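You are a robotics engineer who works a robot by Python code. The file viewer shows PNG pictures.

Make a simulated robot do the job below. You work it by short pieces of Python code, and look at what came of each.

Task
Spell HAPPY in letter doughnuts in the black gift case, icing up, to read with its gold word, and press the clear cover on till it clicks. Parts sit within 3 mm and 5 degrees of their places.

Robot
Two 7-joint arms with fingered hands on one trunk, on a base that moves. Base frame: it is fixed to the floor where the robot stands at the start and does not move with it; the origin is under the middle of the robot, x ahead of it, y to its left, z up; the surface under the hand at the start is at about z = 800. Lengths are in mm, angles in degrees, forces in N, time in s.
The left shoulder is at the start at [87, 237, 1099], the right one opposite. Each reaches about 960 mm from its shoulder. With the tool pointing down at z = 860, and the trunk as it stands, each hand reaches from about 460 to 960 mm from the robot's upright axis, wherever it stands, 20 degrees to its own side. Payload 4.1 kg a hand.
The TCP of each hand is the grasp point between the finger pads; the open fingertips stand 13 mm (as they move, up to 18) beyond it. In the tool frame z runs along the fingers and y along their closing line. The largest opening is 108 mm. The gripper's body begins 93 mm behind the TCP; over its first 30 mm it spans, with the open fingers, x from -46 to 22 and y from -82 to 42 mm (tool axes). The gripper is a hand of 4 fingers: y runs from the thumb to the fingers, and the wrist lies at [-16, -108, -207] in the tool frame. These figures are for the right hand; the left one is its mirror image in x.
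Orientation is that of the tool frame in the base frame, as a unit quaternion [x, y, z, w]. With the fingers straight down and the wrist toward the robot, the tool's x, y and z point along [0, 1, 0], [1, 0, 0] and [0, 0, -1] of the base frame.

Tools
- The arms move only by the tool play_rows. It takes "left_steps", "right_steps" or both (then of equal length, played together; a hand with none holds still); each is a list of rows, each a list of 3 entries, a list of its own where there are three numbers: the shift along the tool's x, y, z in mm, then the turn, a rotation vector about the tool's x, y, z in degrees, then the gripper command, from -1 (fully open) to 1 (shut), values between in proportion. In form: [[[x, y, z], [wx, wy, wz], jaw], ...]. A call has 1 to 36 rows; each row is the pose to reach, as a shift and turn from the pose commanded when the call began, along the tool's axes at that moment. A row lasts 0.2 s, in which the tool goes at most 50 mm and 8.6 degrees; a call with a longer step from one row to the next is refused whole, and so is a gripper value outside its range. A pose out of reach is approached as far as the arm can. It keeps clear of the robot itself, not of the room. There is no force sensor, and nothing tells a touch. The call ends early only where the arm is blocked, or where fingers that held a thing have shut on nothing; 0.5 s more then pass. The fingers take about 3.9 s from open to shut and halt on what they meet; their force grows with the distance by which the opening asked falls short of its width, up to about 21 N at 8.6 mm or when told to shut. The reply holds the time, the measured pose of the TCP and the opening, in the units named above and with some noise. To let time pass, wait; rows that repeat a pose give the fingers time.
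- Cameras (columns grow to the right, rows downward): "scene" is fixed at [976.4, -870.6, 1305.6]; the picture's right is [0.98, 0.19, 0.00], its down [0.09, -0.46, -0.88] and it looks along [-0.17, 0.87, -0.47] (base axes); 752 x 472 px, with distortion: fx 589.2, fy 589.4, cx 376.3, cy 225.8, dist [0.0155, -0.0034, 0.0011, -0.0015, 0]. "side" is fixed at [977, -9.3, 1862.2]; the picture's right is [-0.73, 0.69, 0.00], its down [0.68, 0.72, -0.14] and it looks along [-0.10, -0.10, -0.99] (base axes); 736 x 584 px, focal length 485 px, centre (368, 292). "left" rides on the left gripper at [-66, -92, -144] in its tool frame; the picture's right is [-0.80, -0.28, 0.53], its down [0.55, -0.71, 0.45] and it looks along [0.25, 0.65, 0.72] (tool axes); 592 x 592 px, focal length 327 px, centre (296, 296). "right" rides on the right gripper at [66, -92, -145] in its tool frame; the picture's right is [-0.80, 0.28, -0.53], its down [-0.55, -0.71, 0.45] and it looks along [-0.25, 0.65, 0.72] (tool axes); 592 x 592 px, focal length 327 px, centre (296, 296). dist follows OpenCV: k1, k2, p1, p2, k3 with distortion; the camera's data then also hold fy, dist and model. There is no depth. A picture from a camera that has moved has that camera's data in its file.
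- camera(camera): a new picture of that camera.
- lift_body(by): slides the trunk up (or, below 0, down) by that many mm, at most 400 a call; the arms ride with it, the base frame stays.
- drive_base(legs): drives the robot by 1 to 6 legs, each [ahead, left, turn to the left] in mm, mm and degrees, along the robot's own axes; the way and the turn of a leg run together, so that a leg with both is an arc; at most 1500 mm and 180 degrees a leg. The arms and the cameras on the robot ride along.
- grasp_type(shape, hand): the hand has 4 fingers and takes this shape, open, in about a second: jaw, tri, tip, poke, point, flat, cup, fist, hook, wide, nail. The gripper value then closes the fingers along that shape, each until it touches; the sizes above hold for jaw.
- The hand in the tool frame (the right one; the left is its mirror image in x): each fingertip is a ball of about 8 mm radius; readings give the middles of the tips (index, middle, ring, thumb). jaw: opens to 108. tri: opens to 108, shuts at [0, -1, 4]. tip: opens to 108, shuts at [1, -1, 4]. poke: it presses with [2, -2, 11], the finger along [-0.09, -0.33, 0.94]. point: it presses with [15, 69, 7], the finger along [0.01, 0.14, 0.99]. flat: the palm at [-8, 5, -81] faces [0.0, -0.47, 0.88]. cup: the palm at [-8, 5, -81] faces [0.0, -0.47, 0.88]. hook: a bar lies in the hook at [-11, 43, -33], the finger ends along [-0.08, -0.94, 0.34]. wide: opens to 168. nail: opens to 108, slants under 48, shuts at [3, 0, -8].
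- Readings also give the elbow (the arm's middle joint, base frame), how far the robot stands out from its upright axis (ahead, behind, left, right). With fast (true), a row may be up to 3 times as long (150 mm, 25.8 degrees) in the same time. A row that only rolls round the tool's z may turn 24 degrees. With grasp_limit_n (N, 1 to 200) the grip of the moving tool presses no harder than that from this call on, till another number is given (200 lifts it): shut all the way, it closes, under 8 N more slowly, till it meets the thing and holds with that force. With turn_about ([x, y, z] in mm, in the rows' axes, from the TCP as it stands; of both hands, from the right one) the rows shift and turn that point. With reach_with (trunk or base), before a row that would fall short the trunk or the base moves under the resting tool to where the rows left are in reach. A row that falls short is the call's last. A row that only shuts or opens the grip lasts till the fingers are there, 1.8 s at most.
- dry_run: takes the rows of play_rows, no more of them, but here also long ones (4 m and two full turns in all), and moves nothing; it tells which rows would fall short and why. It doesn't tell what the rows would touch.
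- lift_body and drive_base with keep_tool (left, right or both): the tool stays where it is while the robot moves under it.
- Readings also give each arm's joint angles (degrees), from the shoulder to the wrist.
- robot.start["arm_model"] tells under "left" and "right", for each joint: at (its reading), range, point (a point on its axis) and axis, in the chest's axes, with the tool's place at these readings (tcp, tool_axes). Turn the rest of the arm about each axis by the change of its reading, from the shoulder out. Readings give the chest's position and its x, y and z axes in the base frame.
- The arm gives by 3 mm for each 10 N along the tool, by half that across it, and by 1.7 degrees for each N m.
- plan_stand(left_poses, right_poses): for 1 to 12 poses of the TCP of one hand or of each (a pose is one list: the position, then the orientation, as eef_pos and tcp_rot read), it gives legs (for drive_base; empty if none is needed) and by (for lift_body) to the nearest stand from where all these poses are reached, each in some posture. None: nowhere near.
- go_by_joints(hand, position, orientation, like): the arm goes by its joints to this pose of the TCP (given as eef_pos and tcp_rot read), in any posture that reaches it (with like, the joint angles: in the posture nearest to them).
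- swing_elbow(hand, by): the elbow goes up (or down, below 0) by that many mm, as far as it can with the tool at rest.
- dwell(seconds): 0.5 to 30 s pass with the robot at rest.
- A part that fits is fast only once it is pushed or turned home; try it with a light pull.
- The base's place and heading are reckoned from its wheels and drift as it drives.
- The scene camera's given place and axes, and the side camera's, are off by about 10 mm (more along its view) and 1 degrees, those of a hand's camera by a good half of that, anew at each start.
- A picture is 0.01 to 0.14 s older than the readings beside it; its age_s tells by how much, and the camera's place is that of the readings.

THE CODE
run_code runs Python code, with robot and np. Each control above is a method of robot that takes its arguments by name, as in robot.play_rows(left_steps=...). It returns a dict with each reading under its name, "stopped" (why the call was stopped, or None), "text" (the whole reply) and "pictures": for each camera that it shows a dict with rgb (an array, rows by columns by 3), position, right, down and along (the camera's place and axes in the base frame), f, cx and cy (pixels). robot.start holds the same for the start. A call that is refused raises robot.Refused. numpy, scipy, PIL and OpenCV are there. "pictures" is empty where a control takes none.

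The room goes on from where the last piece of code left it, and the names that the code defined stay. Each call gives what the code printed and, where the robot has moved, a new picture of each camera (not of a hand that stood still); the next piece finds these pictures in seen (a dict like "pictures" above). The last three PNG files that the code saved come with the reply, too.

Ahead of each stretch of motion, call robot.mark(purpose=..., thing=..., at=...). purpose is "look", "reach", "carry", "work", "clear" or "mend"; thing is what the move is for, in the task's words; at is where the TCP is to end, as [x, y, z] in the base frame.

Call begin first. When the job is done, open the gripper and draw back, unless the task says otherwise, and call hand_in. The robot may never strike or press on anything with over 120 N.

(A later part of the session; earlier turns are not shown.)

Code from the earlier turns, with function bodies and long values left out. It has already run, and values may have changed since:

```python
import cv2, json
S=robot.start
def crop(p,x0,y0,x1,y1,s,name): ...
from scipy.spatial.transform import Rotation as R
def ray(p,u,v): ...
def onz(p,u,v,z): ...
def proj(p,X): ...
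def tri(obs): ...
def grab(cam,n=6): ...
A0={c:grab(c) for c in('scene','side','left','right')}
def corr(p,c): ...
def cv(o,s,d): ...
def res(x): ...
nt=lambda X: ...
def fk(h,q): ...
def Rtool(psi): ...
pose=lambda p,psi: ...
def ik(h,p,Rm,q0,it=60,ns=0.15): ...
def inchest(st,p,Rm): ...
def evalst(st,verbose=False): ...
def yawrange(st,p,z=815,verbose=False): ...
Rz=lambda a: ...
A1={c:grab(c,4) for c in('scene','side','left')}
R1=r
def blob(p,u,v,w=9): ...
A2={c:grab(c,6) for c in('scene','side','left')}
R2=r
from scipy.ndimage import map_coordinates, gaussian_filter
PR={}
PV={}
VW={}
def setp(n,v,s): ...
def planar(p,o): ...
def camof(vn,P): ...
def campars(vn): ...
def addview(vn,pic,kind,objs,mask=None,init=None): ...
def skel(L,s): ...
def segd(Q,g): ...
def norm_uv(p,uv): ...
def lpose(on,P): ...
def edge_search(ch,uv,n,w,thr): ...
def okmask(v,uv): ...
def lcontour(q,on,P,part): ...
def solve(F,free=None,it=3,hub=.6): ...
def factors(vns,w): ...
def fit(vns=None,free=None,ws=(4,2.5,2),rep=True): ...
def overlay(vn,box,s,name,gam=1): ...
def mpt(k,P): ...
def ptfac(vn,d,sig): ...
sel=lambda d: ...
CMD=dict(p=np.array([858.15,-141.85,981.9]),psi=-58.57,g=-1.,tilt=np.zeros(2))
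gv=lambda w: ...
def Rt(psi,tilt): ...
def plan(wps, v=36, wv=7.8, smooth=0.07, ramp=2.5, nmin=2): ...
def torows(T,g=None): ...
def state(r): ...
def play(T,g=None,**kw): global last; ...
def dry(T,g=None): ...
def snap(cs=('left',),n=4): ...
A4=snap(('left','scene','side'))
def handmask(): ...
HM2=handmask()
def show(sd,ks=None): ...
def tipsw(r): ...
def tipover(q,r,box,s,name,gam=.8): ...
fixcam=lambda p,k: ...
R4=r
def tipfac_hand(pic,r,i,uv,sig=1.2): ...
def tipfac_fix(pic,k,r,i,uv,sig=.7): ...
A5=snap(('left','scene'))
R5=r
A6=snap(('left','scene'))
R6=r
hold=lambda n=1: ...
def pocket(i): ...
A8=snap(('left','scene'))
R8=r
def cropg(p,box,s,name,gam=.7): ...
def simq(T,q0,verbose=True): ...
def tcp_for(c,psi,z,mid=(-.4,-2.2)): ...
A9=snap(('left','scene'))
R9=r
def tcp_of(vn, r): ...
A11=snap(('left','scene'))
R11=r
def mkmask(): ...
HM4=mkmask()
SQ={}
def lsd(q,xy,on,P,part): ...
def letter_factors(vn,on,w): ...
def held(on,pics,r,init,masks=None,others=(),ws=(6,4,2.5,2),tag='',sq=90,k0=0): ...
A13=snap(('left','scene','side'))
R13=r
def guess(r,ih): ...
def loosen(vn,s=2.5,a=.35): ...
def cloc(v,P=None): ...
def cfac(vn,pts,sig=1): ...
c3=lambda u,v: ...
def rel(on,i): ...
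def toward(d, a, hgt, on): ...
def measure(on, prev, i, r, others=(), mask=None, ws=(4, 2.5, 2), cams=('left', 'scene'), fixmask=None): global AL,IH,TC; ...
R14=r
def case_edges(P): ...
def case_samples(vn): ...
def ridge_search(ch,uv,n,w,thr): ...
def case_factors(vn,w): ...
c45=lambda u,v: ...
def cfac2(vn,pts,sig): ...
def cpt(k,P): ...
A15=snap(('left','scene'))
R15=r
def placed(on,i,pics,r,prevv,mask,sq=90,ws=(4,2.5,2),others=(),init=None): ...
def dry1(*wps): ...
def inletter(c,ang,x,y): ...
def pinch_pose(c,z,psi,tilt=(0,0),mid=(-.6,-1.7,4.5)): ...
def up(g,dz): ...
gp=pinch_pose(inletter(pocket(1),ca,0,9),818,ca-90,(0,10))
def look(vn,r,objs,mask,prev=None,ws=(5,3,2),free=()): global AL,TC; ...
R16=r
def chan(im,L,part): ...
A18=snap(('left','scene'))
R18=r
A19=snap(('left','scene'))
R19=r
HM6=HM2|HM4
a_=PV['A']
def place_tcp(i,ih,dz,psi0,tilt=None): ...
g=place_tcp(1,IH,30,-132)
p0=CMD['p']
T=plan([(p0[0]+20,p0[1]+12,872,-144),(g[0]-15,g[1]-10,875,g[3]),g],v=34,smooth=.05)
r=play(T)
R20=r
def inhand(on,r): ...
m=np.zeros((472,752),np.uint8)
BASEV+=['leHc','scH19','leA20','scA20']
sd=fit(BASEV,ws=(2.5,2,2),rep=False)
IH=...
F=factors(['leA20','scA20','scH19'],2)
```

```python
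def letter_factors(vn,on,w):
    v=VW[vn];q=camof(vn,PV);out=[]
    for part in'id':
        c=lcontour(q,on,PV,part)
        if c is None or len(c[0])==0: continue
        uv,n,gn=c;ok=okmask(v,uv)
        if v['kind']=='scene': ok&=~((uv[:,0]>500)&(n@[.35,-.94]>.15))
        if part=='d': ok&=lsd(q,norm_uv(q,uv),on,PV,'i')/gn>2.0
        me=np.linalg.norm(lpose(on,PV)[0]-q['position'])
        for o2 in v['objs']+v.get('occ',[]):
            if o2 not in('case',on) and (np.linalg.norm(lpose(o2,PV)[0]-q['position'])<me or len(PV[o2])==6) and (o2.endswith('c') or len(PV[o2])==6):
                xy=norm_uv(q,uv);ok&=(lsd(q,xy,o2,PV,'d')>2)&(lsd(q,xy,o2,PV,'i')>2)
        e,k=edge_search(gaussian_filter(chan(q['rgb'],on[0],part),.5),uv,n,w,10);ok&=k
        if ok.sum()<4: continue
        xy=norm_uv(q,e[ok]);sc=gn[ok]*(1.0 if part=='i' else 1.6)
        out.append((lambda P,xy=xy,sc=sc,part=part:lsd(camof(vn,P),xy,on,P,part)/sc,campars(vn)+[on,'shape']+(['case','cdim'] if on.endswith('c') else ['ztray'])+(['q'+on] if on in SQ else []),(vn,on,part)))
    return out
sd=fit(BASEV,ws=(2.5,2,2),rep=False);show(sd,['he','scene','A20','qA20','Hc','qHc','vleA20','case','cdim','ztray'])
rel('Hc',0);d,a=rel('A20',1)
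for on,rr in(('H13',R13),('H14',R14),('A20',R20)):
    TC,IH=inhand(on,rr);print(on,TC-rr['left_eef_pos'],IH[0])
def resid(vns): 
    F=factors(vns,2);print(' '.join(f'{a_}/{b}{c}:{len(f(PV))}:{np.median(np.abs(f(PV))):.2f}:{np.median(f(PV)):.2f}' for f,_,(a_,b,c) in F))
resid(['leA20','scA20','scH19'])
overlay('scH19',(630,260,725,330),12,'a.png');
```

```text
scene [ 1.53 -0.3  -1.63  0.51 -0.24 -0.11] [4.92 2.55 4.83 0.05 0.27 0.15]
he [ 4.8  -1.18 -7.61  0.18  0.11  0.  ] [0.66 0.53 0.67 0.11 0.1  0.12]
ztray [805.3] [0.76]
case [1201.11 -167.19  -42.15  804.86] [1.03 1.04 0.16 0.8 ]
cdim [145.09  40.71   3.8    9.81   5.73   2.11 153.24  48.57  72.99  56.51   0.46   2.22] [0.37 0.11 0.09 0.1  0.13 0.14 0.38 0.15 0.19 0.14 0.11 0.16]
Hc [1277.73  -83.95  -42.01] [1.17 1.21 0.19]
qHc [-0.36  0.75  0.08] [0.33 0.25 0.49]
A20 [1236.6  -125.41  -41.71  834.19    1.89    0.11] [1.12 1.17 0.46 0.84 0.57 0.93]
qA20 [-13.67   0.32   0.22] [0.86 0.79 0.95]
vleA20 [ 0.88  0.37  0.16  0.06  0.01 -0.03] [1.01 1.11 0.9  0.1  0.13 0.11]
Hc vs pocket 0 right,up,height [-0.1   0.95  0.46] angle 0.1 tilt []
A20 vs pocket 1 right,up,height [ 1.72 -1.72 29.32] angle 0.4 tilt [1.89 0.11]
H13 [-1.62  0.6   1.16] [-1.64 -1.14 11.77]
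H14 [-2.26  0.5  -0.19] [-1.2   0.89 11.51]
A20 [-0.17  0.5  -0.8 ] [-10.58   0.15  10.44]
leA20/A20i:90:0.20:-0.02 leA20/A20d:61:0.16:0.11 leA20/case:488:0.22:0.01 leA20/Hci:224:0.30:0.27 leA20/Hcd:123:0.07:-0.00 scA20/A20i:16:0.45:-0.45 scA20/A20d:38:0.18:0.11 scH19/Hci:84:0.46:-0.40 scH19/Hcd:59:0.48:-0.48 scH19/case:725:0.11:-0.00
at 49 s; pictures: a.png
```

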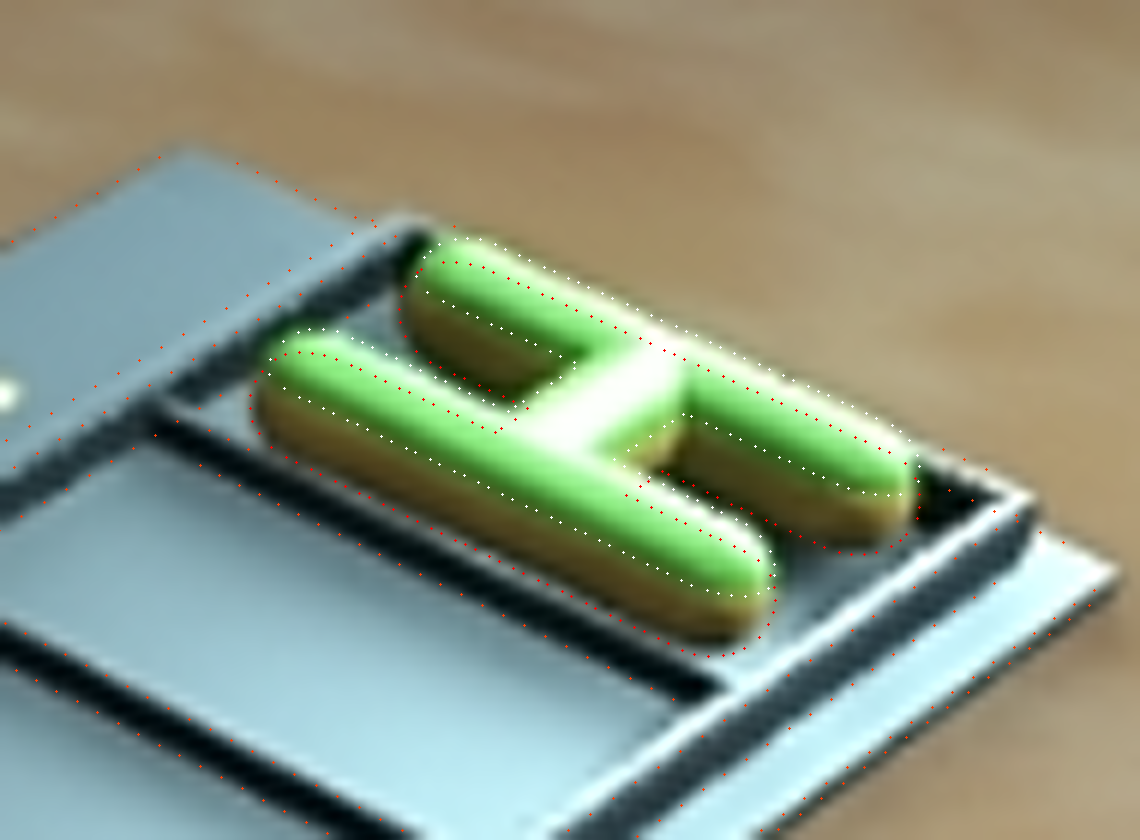

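```python
TC,IH=inhand('A20',R20);d,a=rel('A20',1);d[0]-=.6
CMD['p']=np.array(R20['left_eef_pos'])
g=toward(d,a,5,'A20')
r=play(plan([up(g,14),g],v=9,ramp=1.6))
d,a=measure('A21','A20',1,r,others=['Hc'],mask=HM6);R21=r
overlay('leA21',(220,240,470,540),4,'a.png');overlay('scA21',(590,230,735,345),8,'b.png');
```

```text
A20 vs pocket 1 right,up,height [ 1.72 -1.72 29.32] angle 0.4 tilt [1.89 0.11]
t 50.3 stopped None | pos [1246.1, -131.6, 821.8] err [ 0.61  0.07 -0.98] psi -130.0 roterr [-0.12 -0.05 -0.24]
  w 18.3 tips [[-0.1, 14.8, 4.1], [0.2, -18.4, 3.3]] q [51.8, 58.6, -24.3, 52.8, 96.4, -83.5, -79.3] elbow [1027.7, 183.2, 1018.9] chest z 1091.8
leA21/A21i:97:0.24 leA21/case:479:0.24 leA21/Hci:218:0.21 scA21/A21i:19:0.70
tcp fit-reading [0.5  0.98 0.52] [ 0.09 -0.04 -0.09] in tool [-10.9    1.51   9.86] squeeze [-13.9    0.07  -0.14] sd [0.24 0.35 0.4  0.26 0.54 0.87]
A21 vs pocket 1 right,up,height [0.75 0.21 5.86] angle 0.9 tilt [2.09 0.89]
at 50 s; pictures: scene, left, side, a.png, b.png
```

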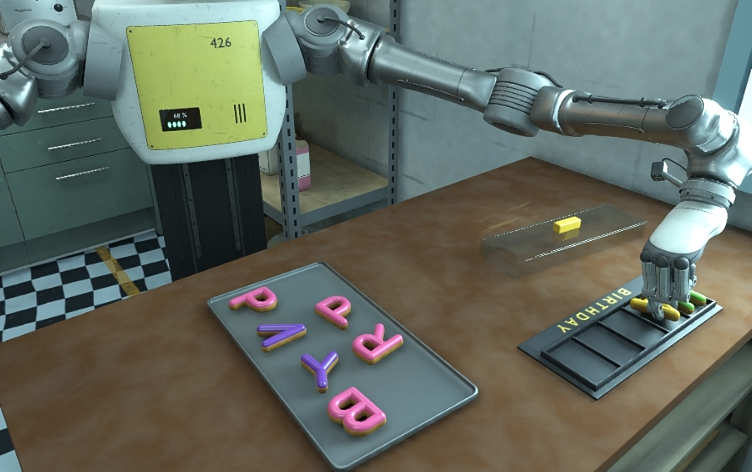

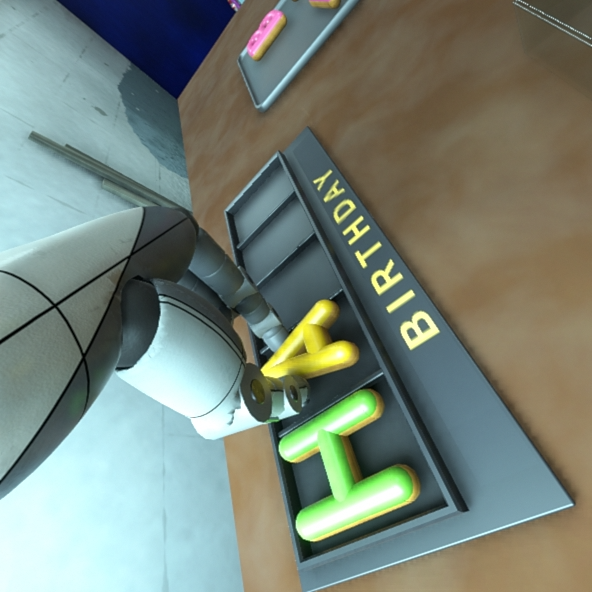

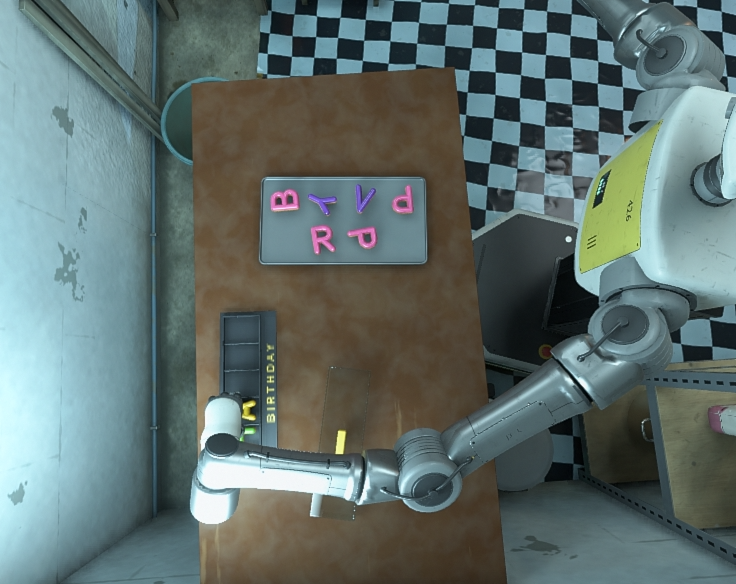

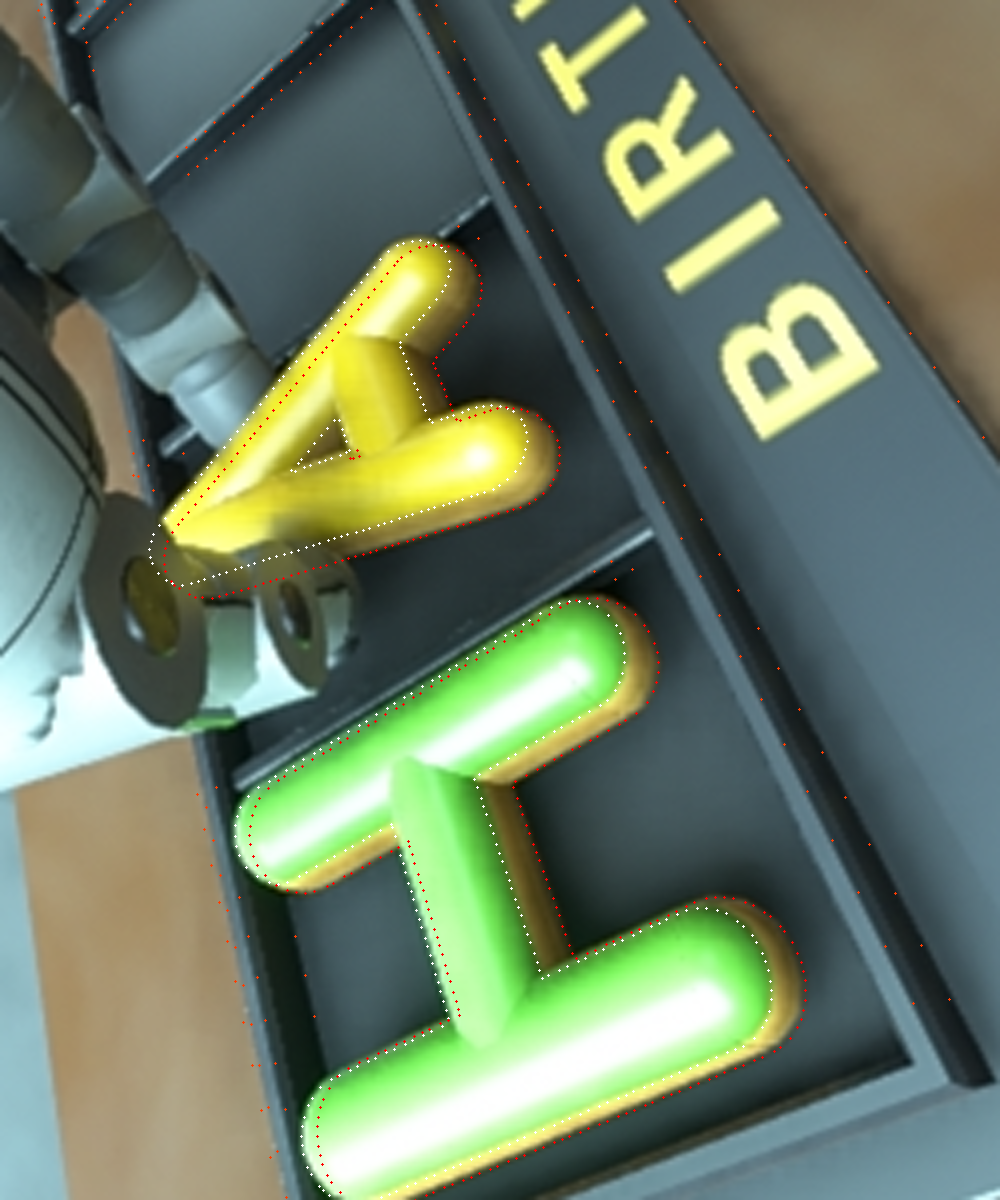

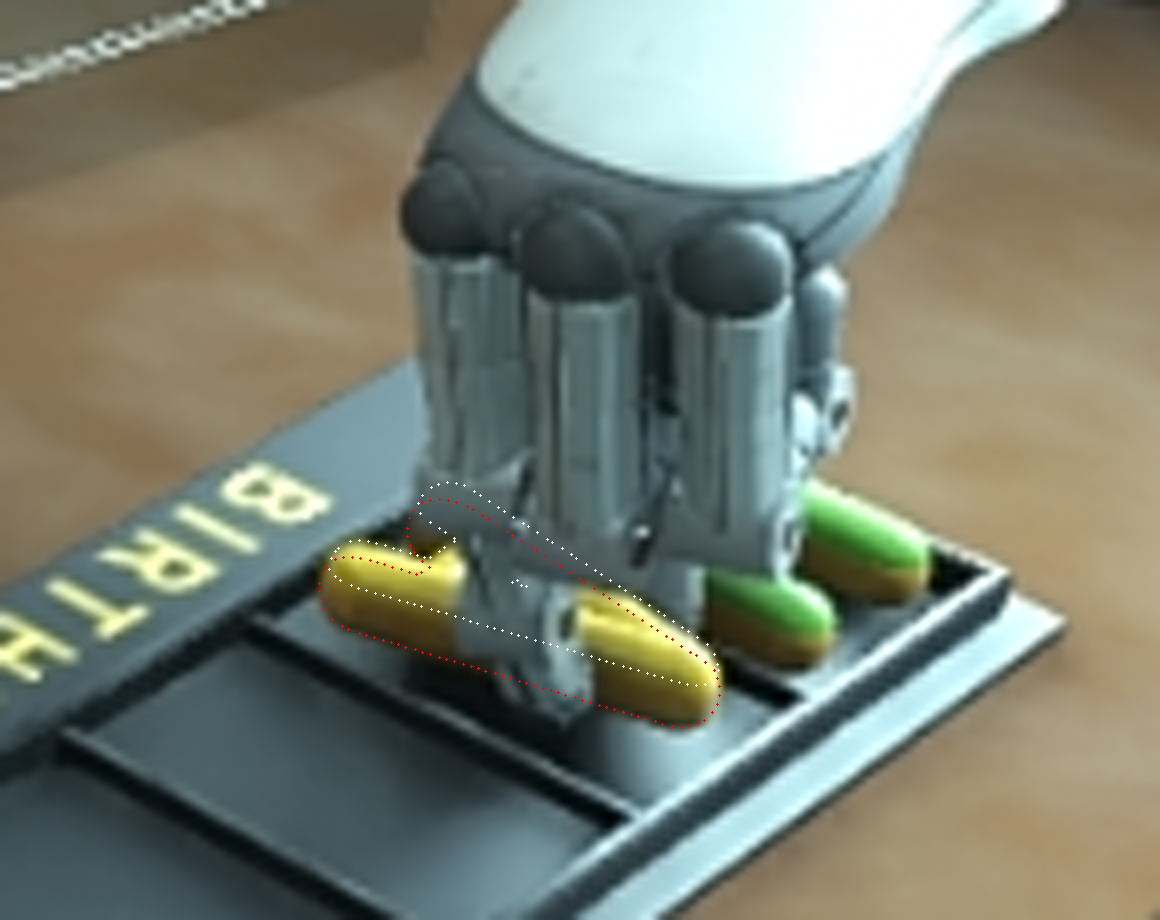

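```python
def camM(p):
    U,_,Vt=np.linalg.svd(np.array([p['right'],p['down'],p['along']]).T);return U@Vt
_p=S['pictures']['left'];TIC=camM(_p).T@(np.array(S['left_eef_pos'])-_p['position']);RIC=camM(_p).T@R.from_quat(S['left_tcp_rot']).as_matrix()
def tcp_of(vn,r=None):
    q=corr(VW[vn]['pic'],PV['v'+vn]);return q['position']+camM(q)@TIC
def rot_of(vn): return camM(corr(VW[vn]['pic'],PV['v'+vn]))@RIC
for on,rr in(('H13',R13),('H14',R14),('A19',R19),('A20',R20),('A21',R21)):
    TC,IH=inhand(on,rr);p_=VW['le'+on]['pic'];print(on,TC-rr['left_eef_pos'],'pic reading - r',p_['position']+camM(p_)@TIC-rr['left_eef_pos'],IH[0])
r=play(plan([toward(d,a*.8,1.8,'A21')],v=4,ramp=1))
robot.mark(purpose='clear',thing='letter doughnut A',at=[round(CMD['p'][0]),round(CMD['p'][1]),850])
r=play(hold(),gv(23))
A22=snap(('left','scene'));R22=r
placed('Ac',1,{'left':A22['left']},r,'vleA21',HM6,sq=0,others=['Hc'])
overlay('leAc',(220,240,470,540),4,'a.png');crop(A22['scene'],590,230,735,345,8,'b.png');
```

```text
H13 [1.12 0.67 1.23] pic reading - r [2.74 0.07 0.07] [-3.47 -3.18 11.85]
H14 [ 1.1  -0.06  1.38] pic reading - r [ 3.36 -0.56  1.56] [-2.88 -2.07 13.07]
A19 [ 0.97 -2.01  1.04] pic reading - r [ 0.97 -2.01  1.04] [-13.53  -2.07  10.78]
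A20 [ 0.45 -2.3   0.57] pic reading - r [ 0.61 -2.8   1.38] [-13.06  -1.61  11.39]
A21 [-0.27 -3.1   1.91] pic reading - r [-0.78 -4.09  1.39] [-13.16  -2.11  10.87]
t 51.2 stopped None | pos [1245.4, -130.5, 818.7] err [-0.32  0.57 -0.02] psi -131.0 roterr [-0.33 -0.08 -0.01]
  w 18.3 tips [[-0.1, 14.8, 4.1], [0.2, -18.4, 3.3]] q [52.1, 58.1, -24.3, 51.3, 96.5, -84.2, -81.1] elbow [1028.2, 179.8, 1018.6] chest z 1091.8
t 51.9 stopped None | pos [1245.3, -130.8, 818.6] err [-0.42  0.27 -0.12] psi -131.0 roterr [-0.33 -0.08 -0.01]
  w 20.1 tips [[-1.2, 16.3, 4.9], [0.9, -19.5, 2.8]] q [52.2, 58.1, -24.4, 51.3, 96.5, -84.2, -81.1] elbow [1028.2, 179.8, 1018.6] chest z 1091.8
leAc/Aci:99:0.25 leAc/case:461:0.24 leAc/Hci:204:0.25
size change % [-8.37  0.1  -0.11] sd [0.19 0.2  0.36]
Ac vs pocket 1 right,up,height [ 0.31 -0.37  0.46] angle -1.0 tilt []
at 52 s; pictures: scene, left, side, a.png, b.png
```

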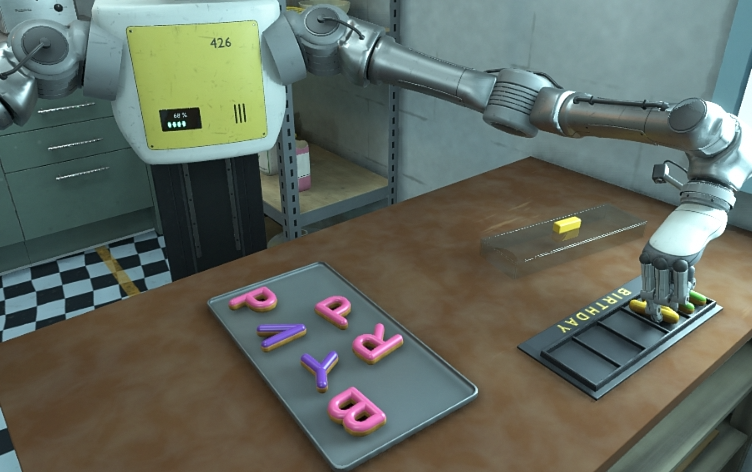

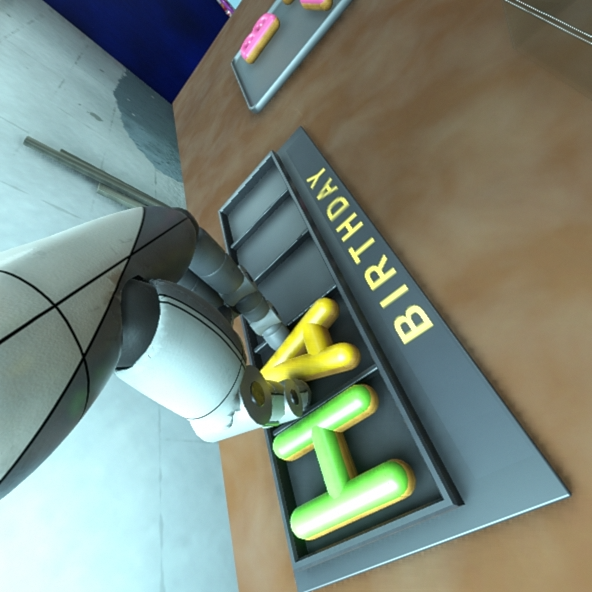

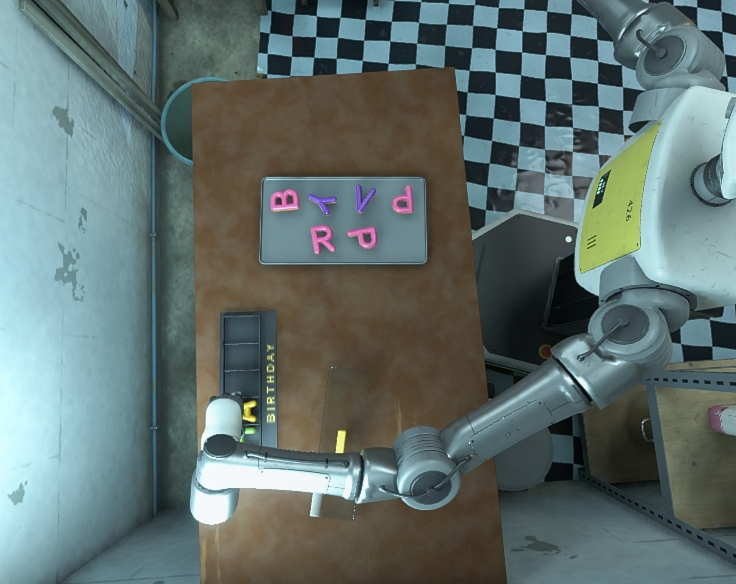

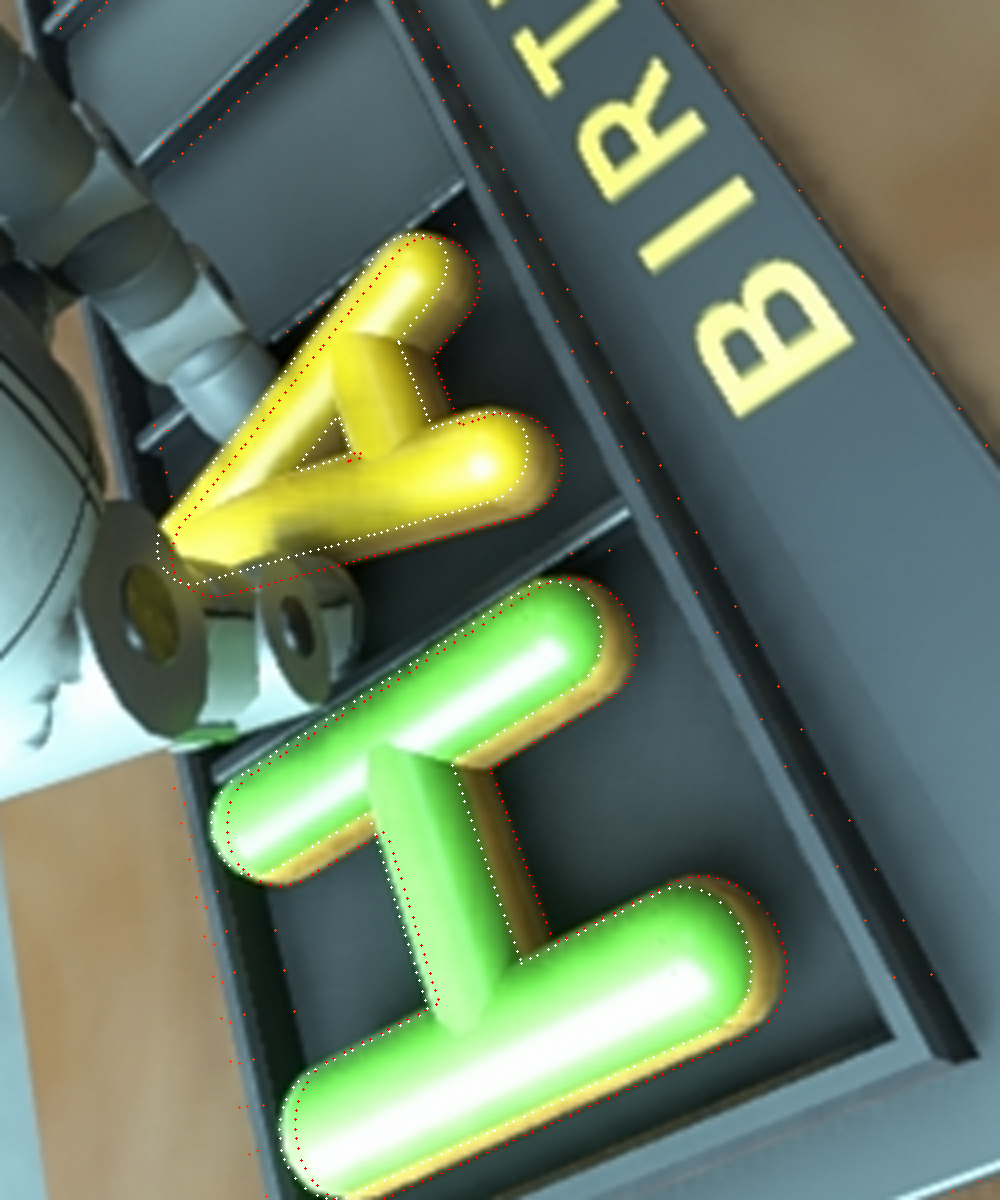

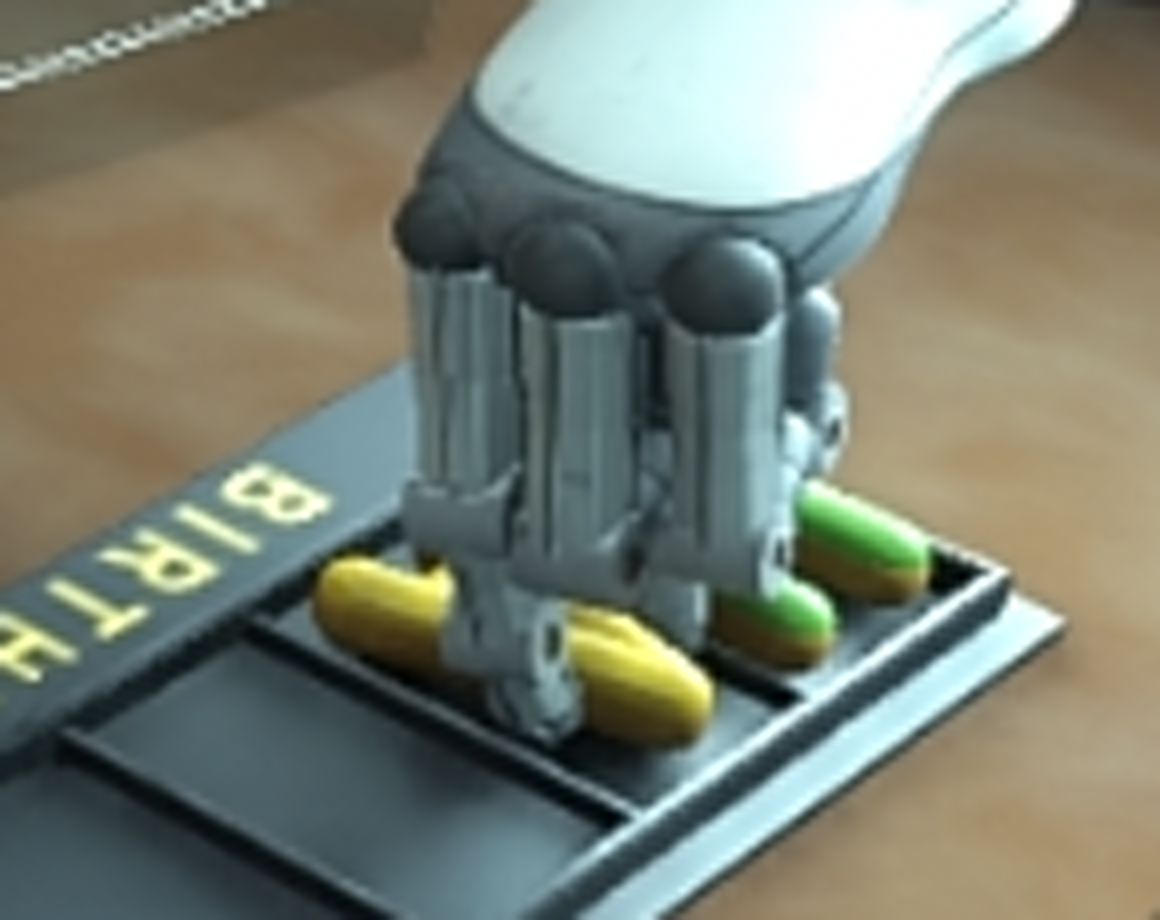

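```python
pairs=[(S['pictures']['left'],S),(A4['left'],R4),(A5['left'],R5),(A6['left'],R6),(A8['left'],R8),(A9['left'],R9),(A11['left'],R11),(A13['left'],R13),(VW['leH14']['pic'],R14),(A15['left'],R15),(VW['l16']['pic'],R16),(A18['left'],R18),(A19['left'],R19),(VW['leA20']['pic'],R20),(VW['leA21']['pic'],R21),(A22['left'],R22),(A1['left'],R1),(A2['left'],R2)]
cit=np.array([R.from_quat(rr['left_tcp_rot']).as_matrix().T@(p['position']-rr['left_eef_pos']) for p,rr in pairs]);print(cit.mean(0),cit.std(0),cit[1])
RIC=R.from_matrix([camM(p).T@R.from_quat(rr['left_tcp_rot']).as_matrix() for p,rr in pairs]).mean().as_matrix();TIC=-RIC@cit.mean(0)
r=play(hold(),gv(28))
A22=snap(('left','scene'));R22=r
placed('Ac',1,{'left':A22['left']},r,'vleA21',HM6,sq=0,others=['Hc'])
overlay('leAc',(220,240,470,540),4,'a.png');crop(A22['scene'],590,230,735,345,8,'b.png');
```

```text
[ -65.3   -90.7  -144.35] [0.9  1.13 0.71] [ -65.48  -91.49 -143.94]
t 52.9 stopped None | pos [1245.2, -131.2, 818.9] err [-0.52 -0.13  0.18] psi -131.0 roterr [-0.33 -0.08 -0.01]
  w 31.2 tips [[0.5, 20.5, 3.4], [0.8, -21.6, 2.0]] q [52.2, 58.1, -24.4, 51.3, 96.5, -84.2, -81.1] elbow [1028.2, 179.8, 1018.6] chest z 1091.8
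leAc/Aci:109:0.24 leAc/case:455:0.24 leAc/Hci:209:0.21
size change % [ 0.38 -0.02 -0.33] sd [0.17 0.2  0.33]
Ac vs pocket 1 right,up,height [ 0.4  -0.99  0.46] angle -1.3 tilt []
at 53 s; pictures: scene, left, side, a.png, b.png
```

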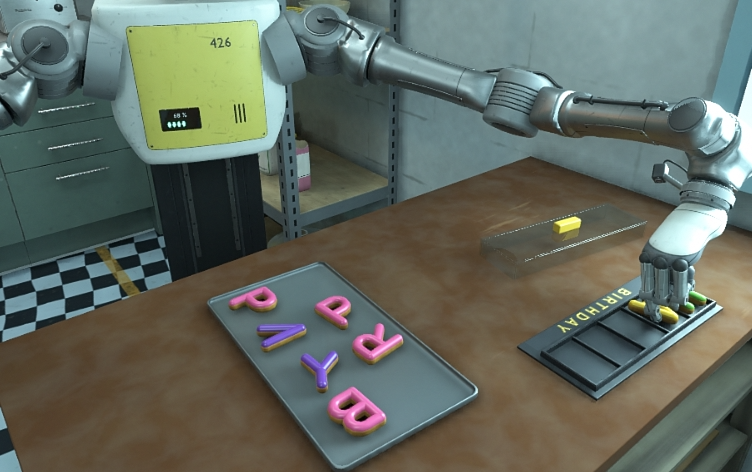

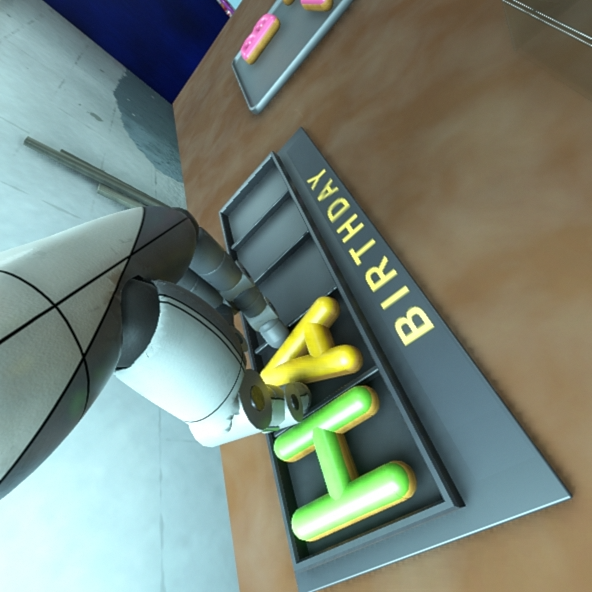

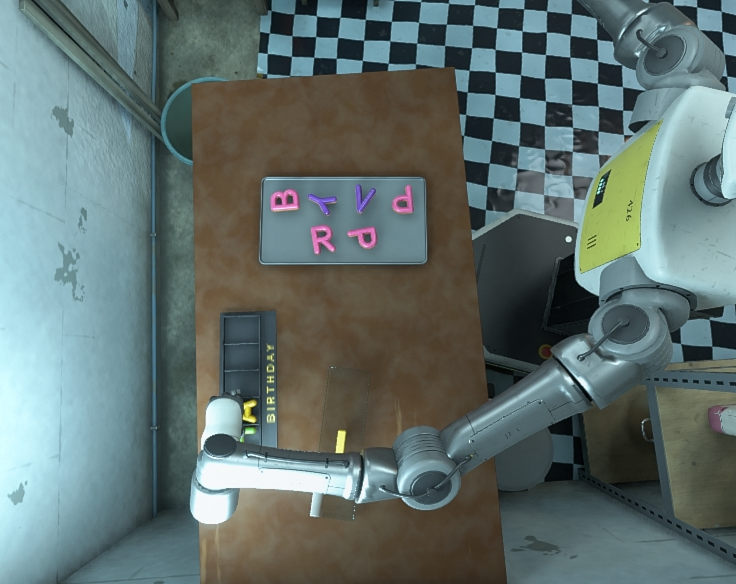

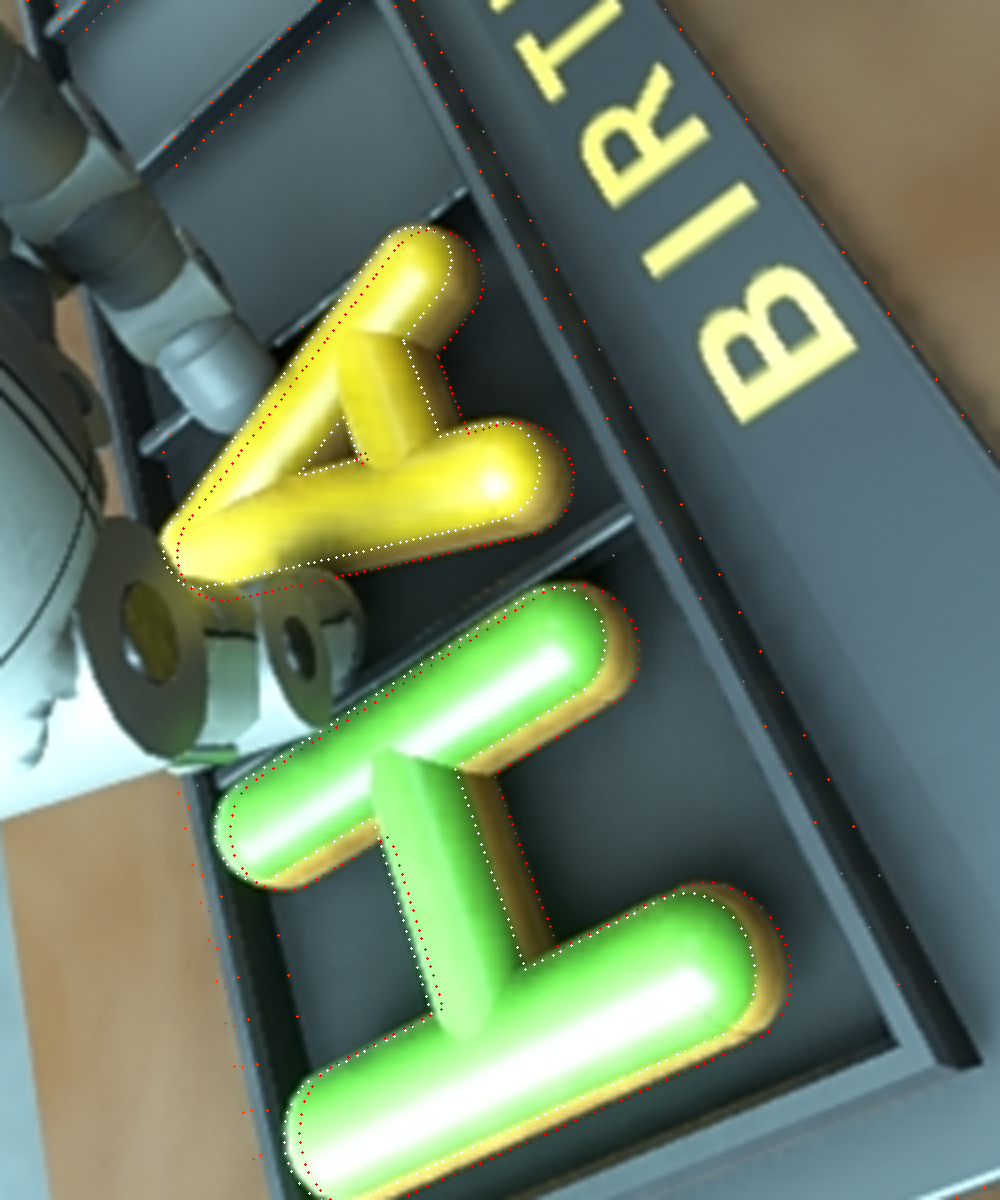

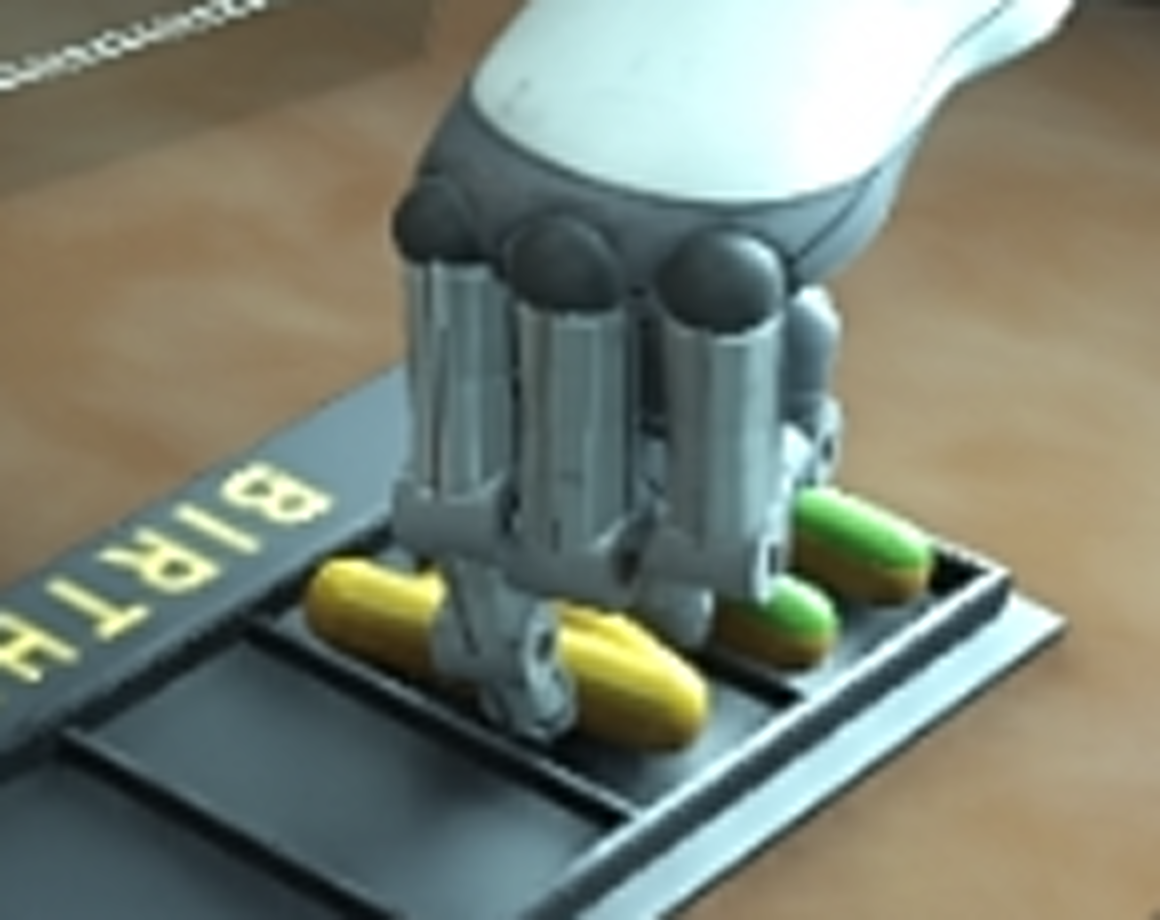

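```python
p0=CMD['p'].copy()
T=hold(5);T[:,2]+=[2,5,11,20,27]
r=play(T)
A23=snap(('left','scene'));R23=r
print('case image change',np.abs(A23['scene']['rgb'][335:400,515:640].astype(float)-A0['scene']['rgb'][335:400,515:640]).mean())
def shift(a,b,box):
    x0,y0,x1,y1=box;f=lambda p:np.float32(p['rgb'][y0:y1,x0:x1].astype(float).mean(-1))
    W=np.eye(2,3,dtype=np.float32);cc_,W=cv2.findTransformECC(f(a),f(b),W,cv2.MOTION_TRANSLATION);return W[:,2],round(cc_,3)
print('case shift px',shift(A0['scene'],A23['scene'],(510,335,640,405)))
HM5=cv2.dilate(HM2.astype(np.uint8),np.ones((13,9)))>0
placed('Ac',1,{'left':A23['left']},r,'vleA21',HM5,sq=0,others=['Hc'],ws=(5,3,2))
CMD['p']=np.array(r['left_eef_pos'])
P_=PV['P2']
for lean in(10,15,20):
    g=pinch_pose(inletter(P_,P_[2],0,10.9),PV['ztray'][0]+8.8,P_[2]-90,(0,lean),mid=(1,-1,4))
    T=plan([(p0[0]-25,p0[1]-5,885,-126,0,10),(g[0]+40,g[1],890,g[3]-6,0,lean),up(g,32)],v=38,smooth=.05)
    print(lean,len(T));dry(np.vstack([T,g]));print(simq(np.vstack([T,g]),last['left_joint angles'])[::-4][::-1].round(0))
```

```text
t 54.4 stopped None | pos [1245.7, -130.2, 846.5] err [-0.02  0.87  0.78] psi -130.9 roterr [-0.32 -0.07 -0.12]
  w 26.5 tips [[-0.8, 19.7, 4.1], [1.2, -21.3, 3.4]] q [53.4, 59.4, -23.8, 52.9, 96.7, -86.0, -78.9] elbow [1030.6, 182.2, 1028.6] chest z 1091.8
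case image change 22.70756923076923
case shift px (array([0.06, 0.03], dtype=float32), 0.88)
leAc/Aci:147:0.18 leAc/case:459:0.21 leAc/Hci:221:0.30
size change % [ 1.71  0.41 -0.07] sd [0.14 0.16 0.25]
Ac vs pocket 1 right,up,height [-1.78 -5.09  0.46] angle 0.1 tilt []
10 19
every row is in reach
left fingertips at the last pose, as now bent (base frame): [[695.0, -226.0, 815.0], [677.0, -211.0, 872.0], [685.0, -196.0, 882.0], [664.0, -198.0, 816.0]]
[[  41.   67.  -23.   89.   91.  -72.  -41. 1035.  259. 1019.    0.]
 [  37.   67.  -30.  121.   61.  -71.   15. 1030.  271.  998.    0.]
 [  46.   50.  -44.  135.   38. -102.   57. 1003.  159.  953.    0.]
 [  73.   36.  -71.  135.   50. -115.  110.  951.    4. 1040.   34.]
 [  81.   28.  -88.  129.   56. -114.  132.  905.  -47. 1067.    0.]]
15 19
every row is in reach
left fingertips at the last pose, as now bent (base frame): [[695.0, -226.0, 814.0], [674.0, -214.0, 871.0], [681.0, -201.0, 883.0], [664.0, -198.0, 816.0]]
[[  41.   68.  -23.   89.   91.  -72.  -41. 1035.  261. 1018.    0.]
 [  37.   67.  -30.  122.   58.  -72.   16. 1029.  271.  996.    0.]
 [  47.   49.  -45.  134.   36. -105.   56.  999.  148.  951.    0.]
 [  78.   36.  -76.  133.   55. -115.  112.  944.  -11. 1070.   30.]
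 [  84.   26.  -90.  127.   61. -114.  131.  891.  -61. 1085.    0.]]
20 19
every row is in reach
left fingertips at the last pose, as now bent (base frame): [[695.0, -226.0, 814.0], [670.0, -218.0, 870.0], [677.0, -205.0, 884.0], [663.0, -198.0, 816.0]]
[[  41.   68.  -23.   90.   90.  -71.  -40. 1035.  263. 1018.    0.]
 [  37.   66.  -31.  122.   55.  -72.   16. 1029.  270.  994.    0.]
 [  48.   47.  -47.  134.   33. -108.   55.  994.  137.  949.    0.]
 [  83.   35.  -81.  131.   60. -115.  113.  933.  -25. 1098.   25.]
 [  87.   24.  -92.  124.   66. -114.  130.  875.  -74. 1100.    0.]]
at 54 s; pictures: scene, left, side
```

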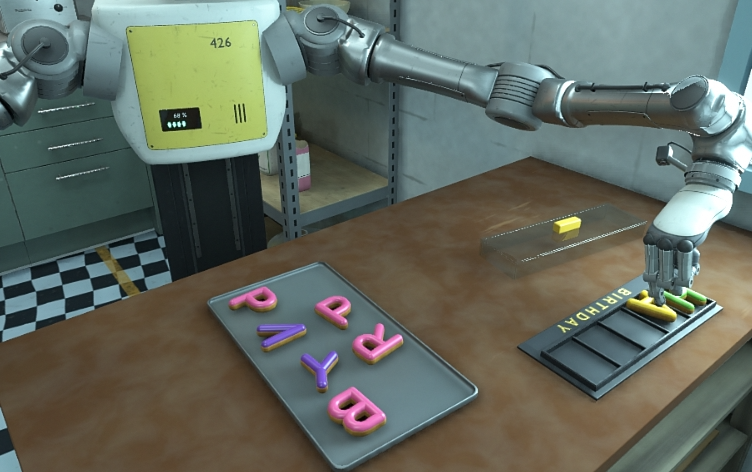

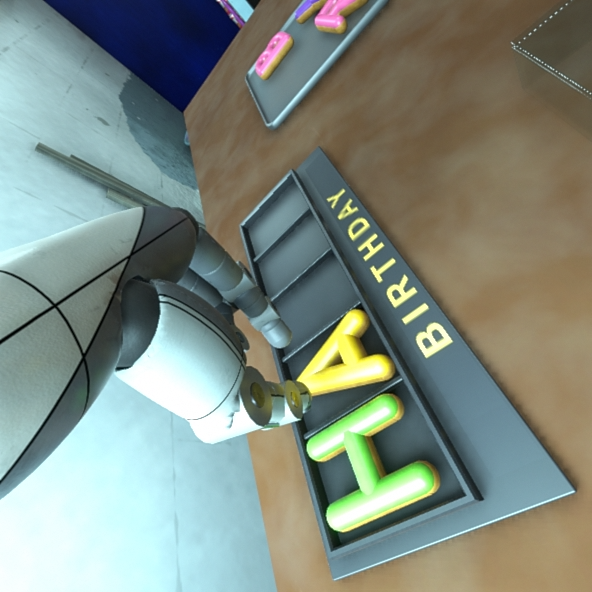

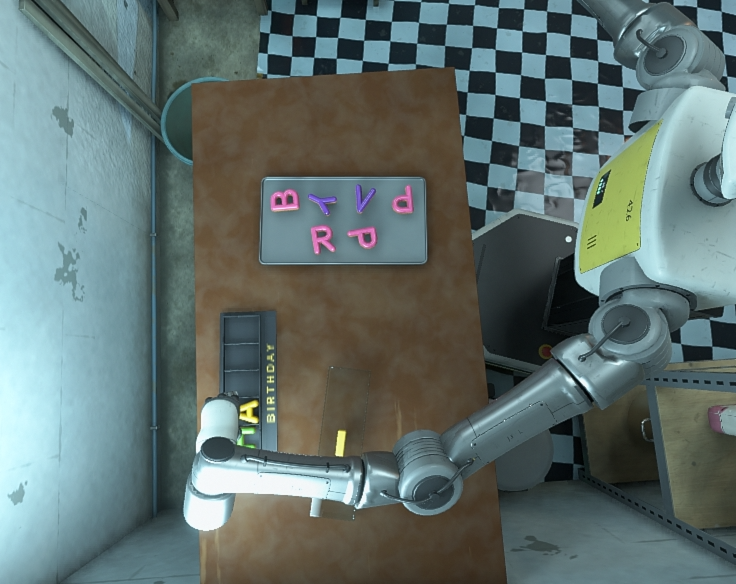

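```python
fit(['leAc'],['Ac','Hc','vleAc','qAc'],ws=(3,2));rel('Hc',0);rel('Ac',1)
overlay('leAc',(220,240,470,540),4,'a.png');crop(A23['scene'],590,230,735,345,8,'b.png');
TC=tcp_of('leAc');print(TC,r['left_eef_pos'])
def incase(X,i): return (np.array(X)-pocket(i))@Rz(PV['case'][2]-90)
print(incase(tipsw(R22)[[0,3]],1),incase(tipsw(R23)[[0,3]],1))
```

```text
leAc/Aci:147:0.18 leAc/case:459:0.21 leAc/Hci:221:0.30
Hc vs pocket 0 right,up,height [-0.08  0.96  0.46] angle 0.2 tilt []
Ac vs pocket 1 right,up,height [-1.76 -5.08  0.46] angle 0.2 tilt []
[1245.37 -130.44  846.87] [1245.7, -130.2, 846.5]
[[ 20.74  10.01  10.89]
 [-21.36   9.26  12.08]] [[ 18.89   8.57  37.58]
 [-22.14   9.56  38.37]]
at 54 s; pictures: a.png, b.png
```

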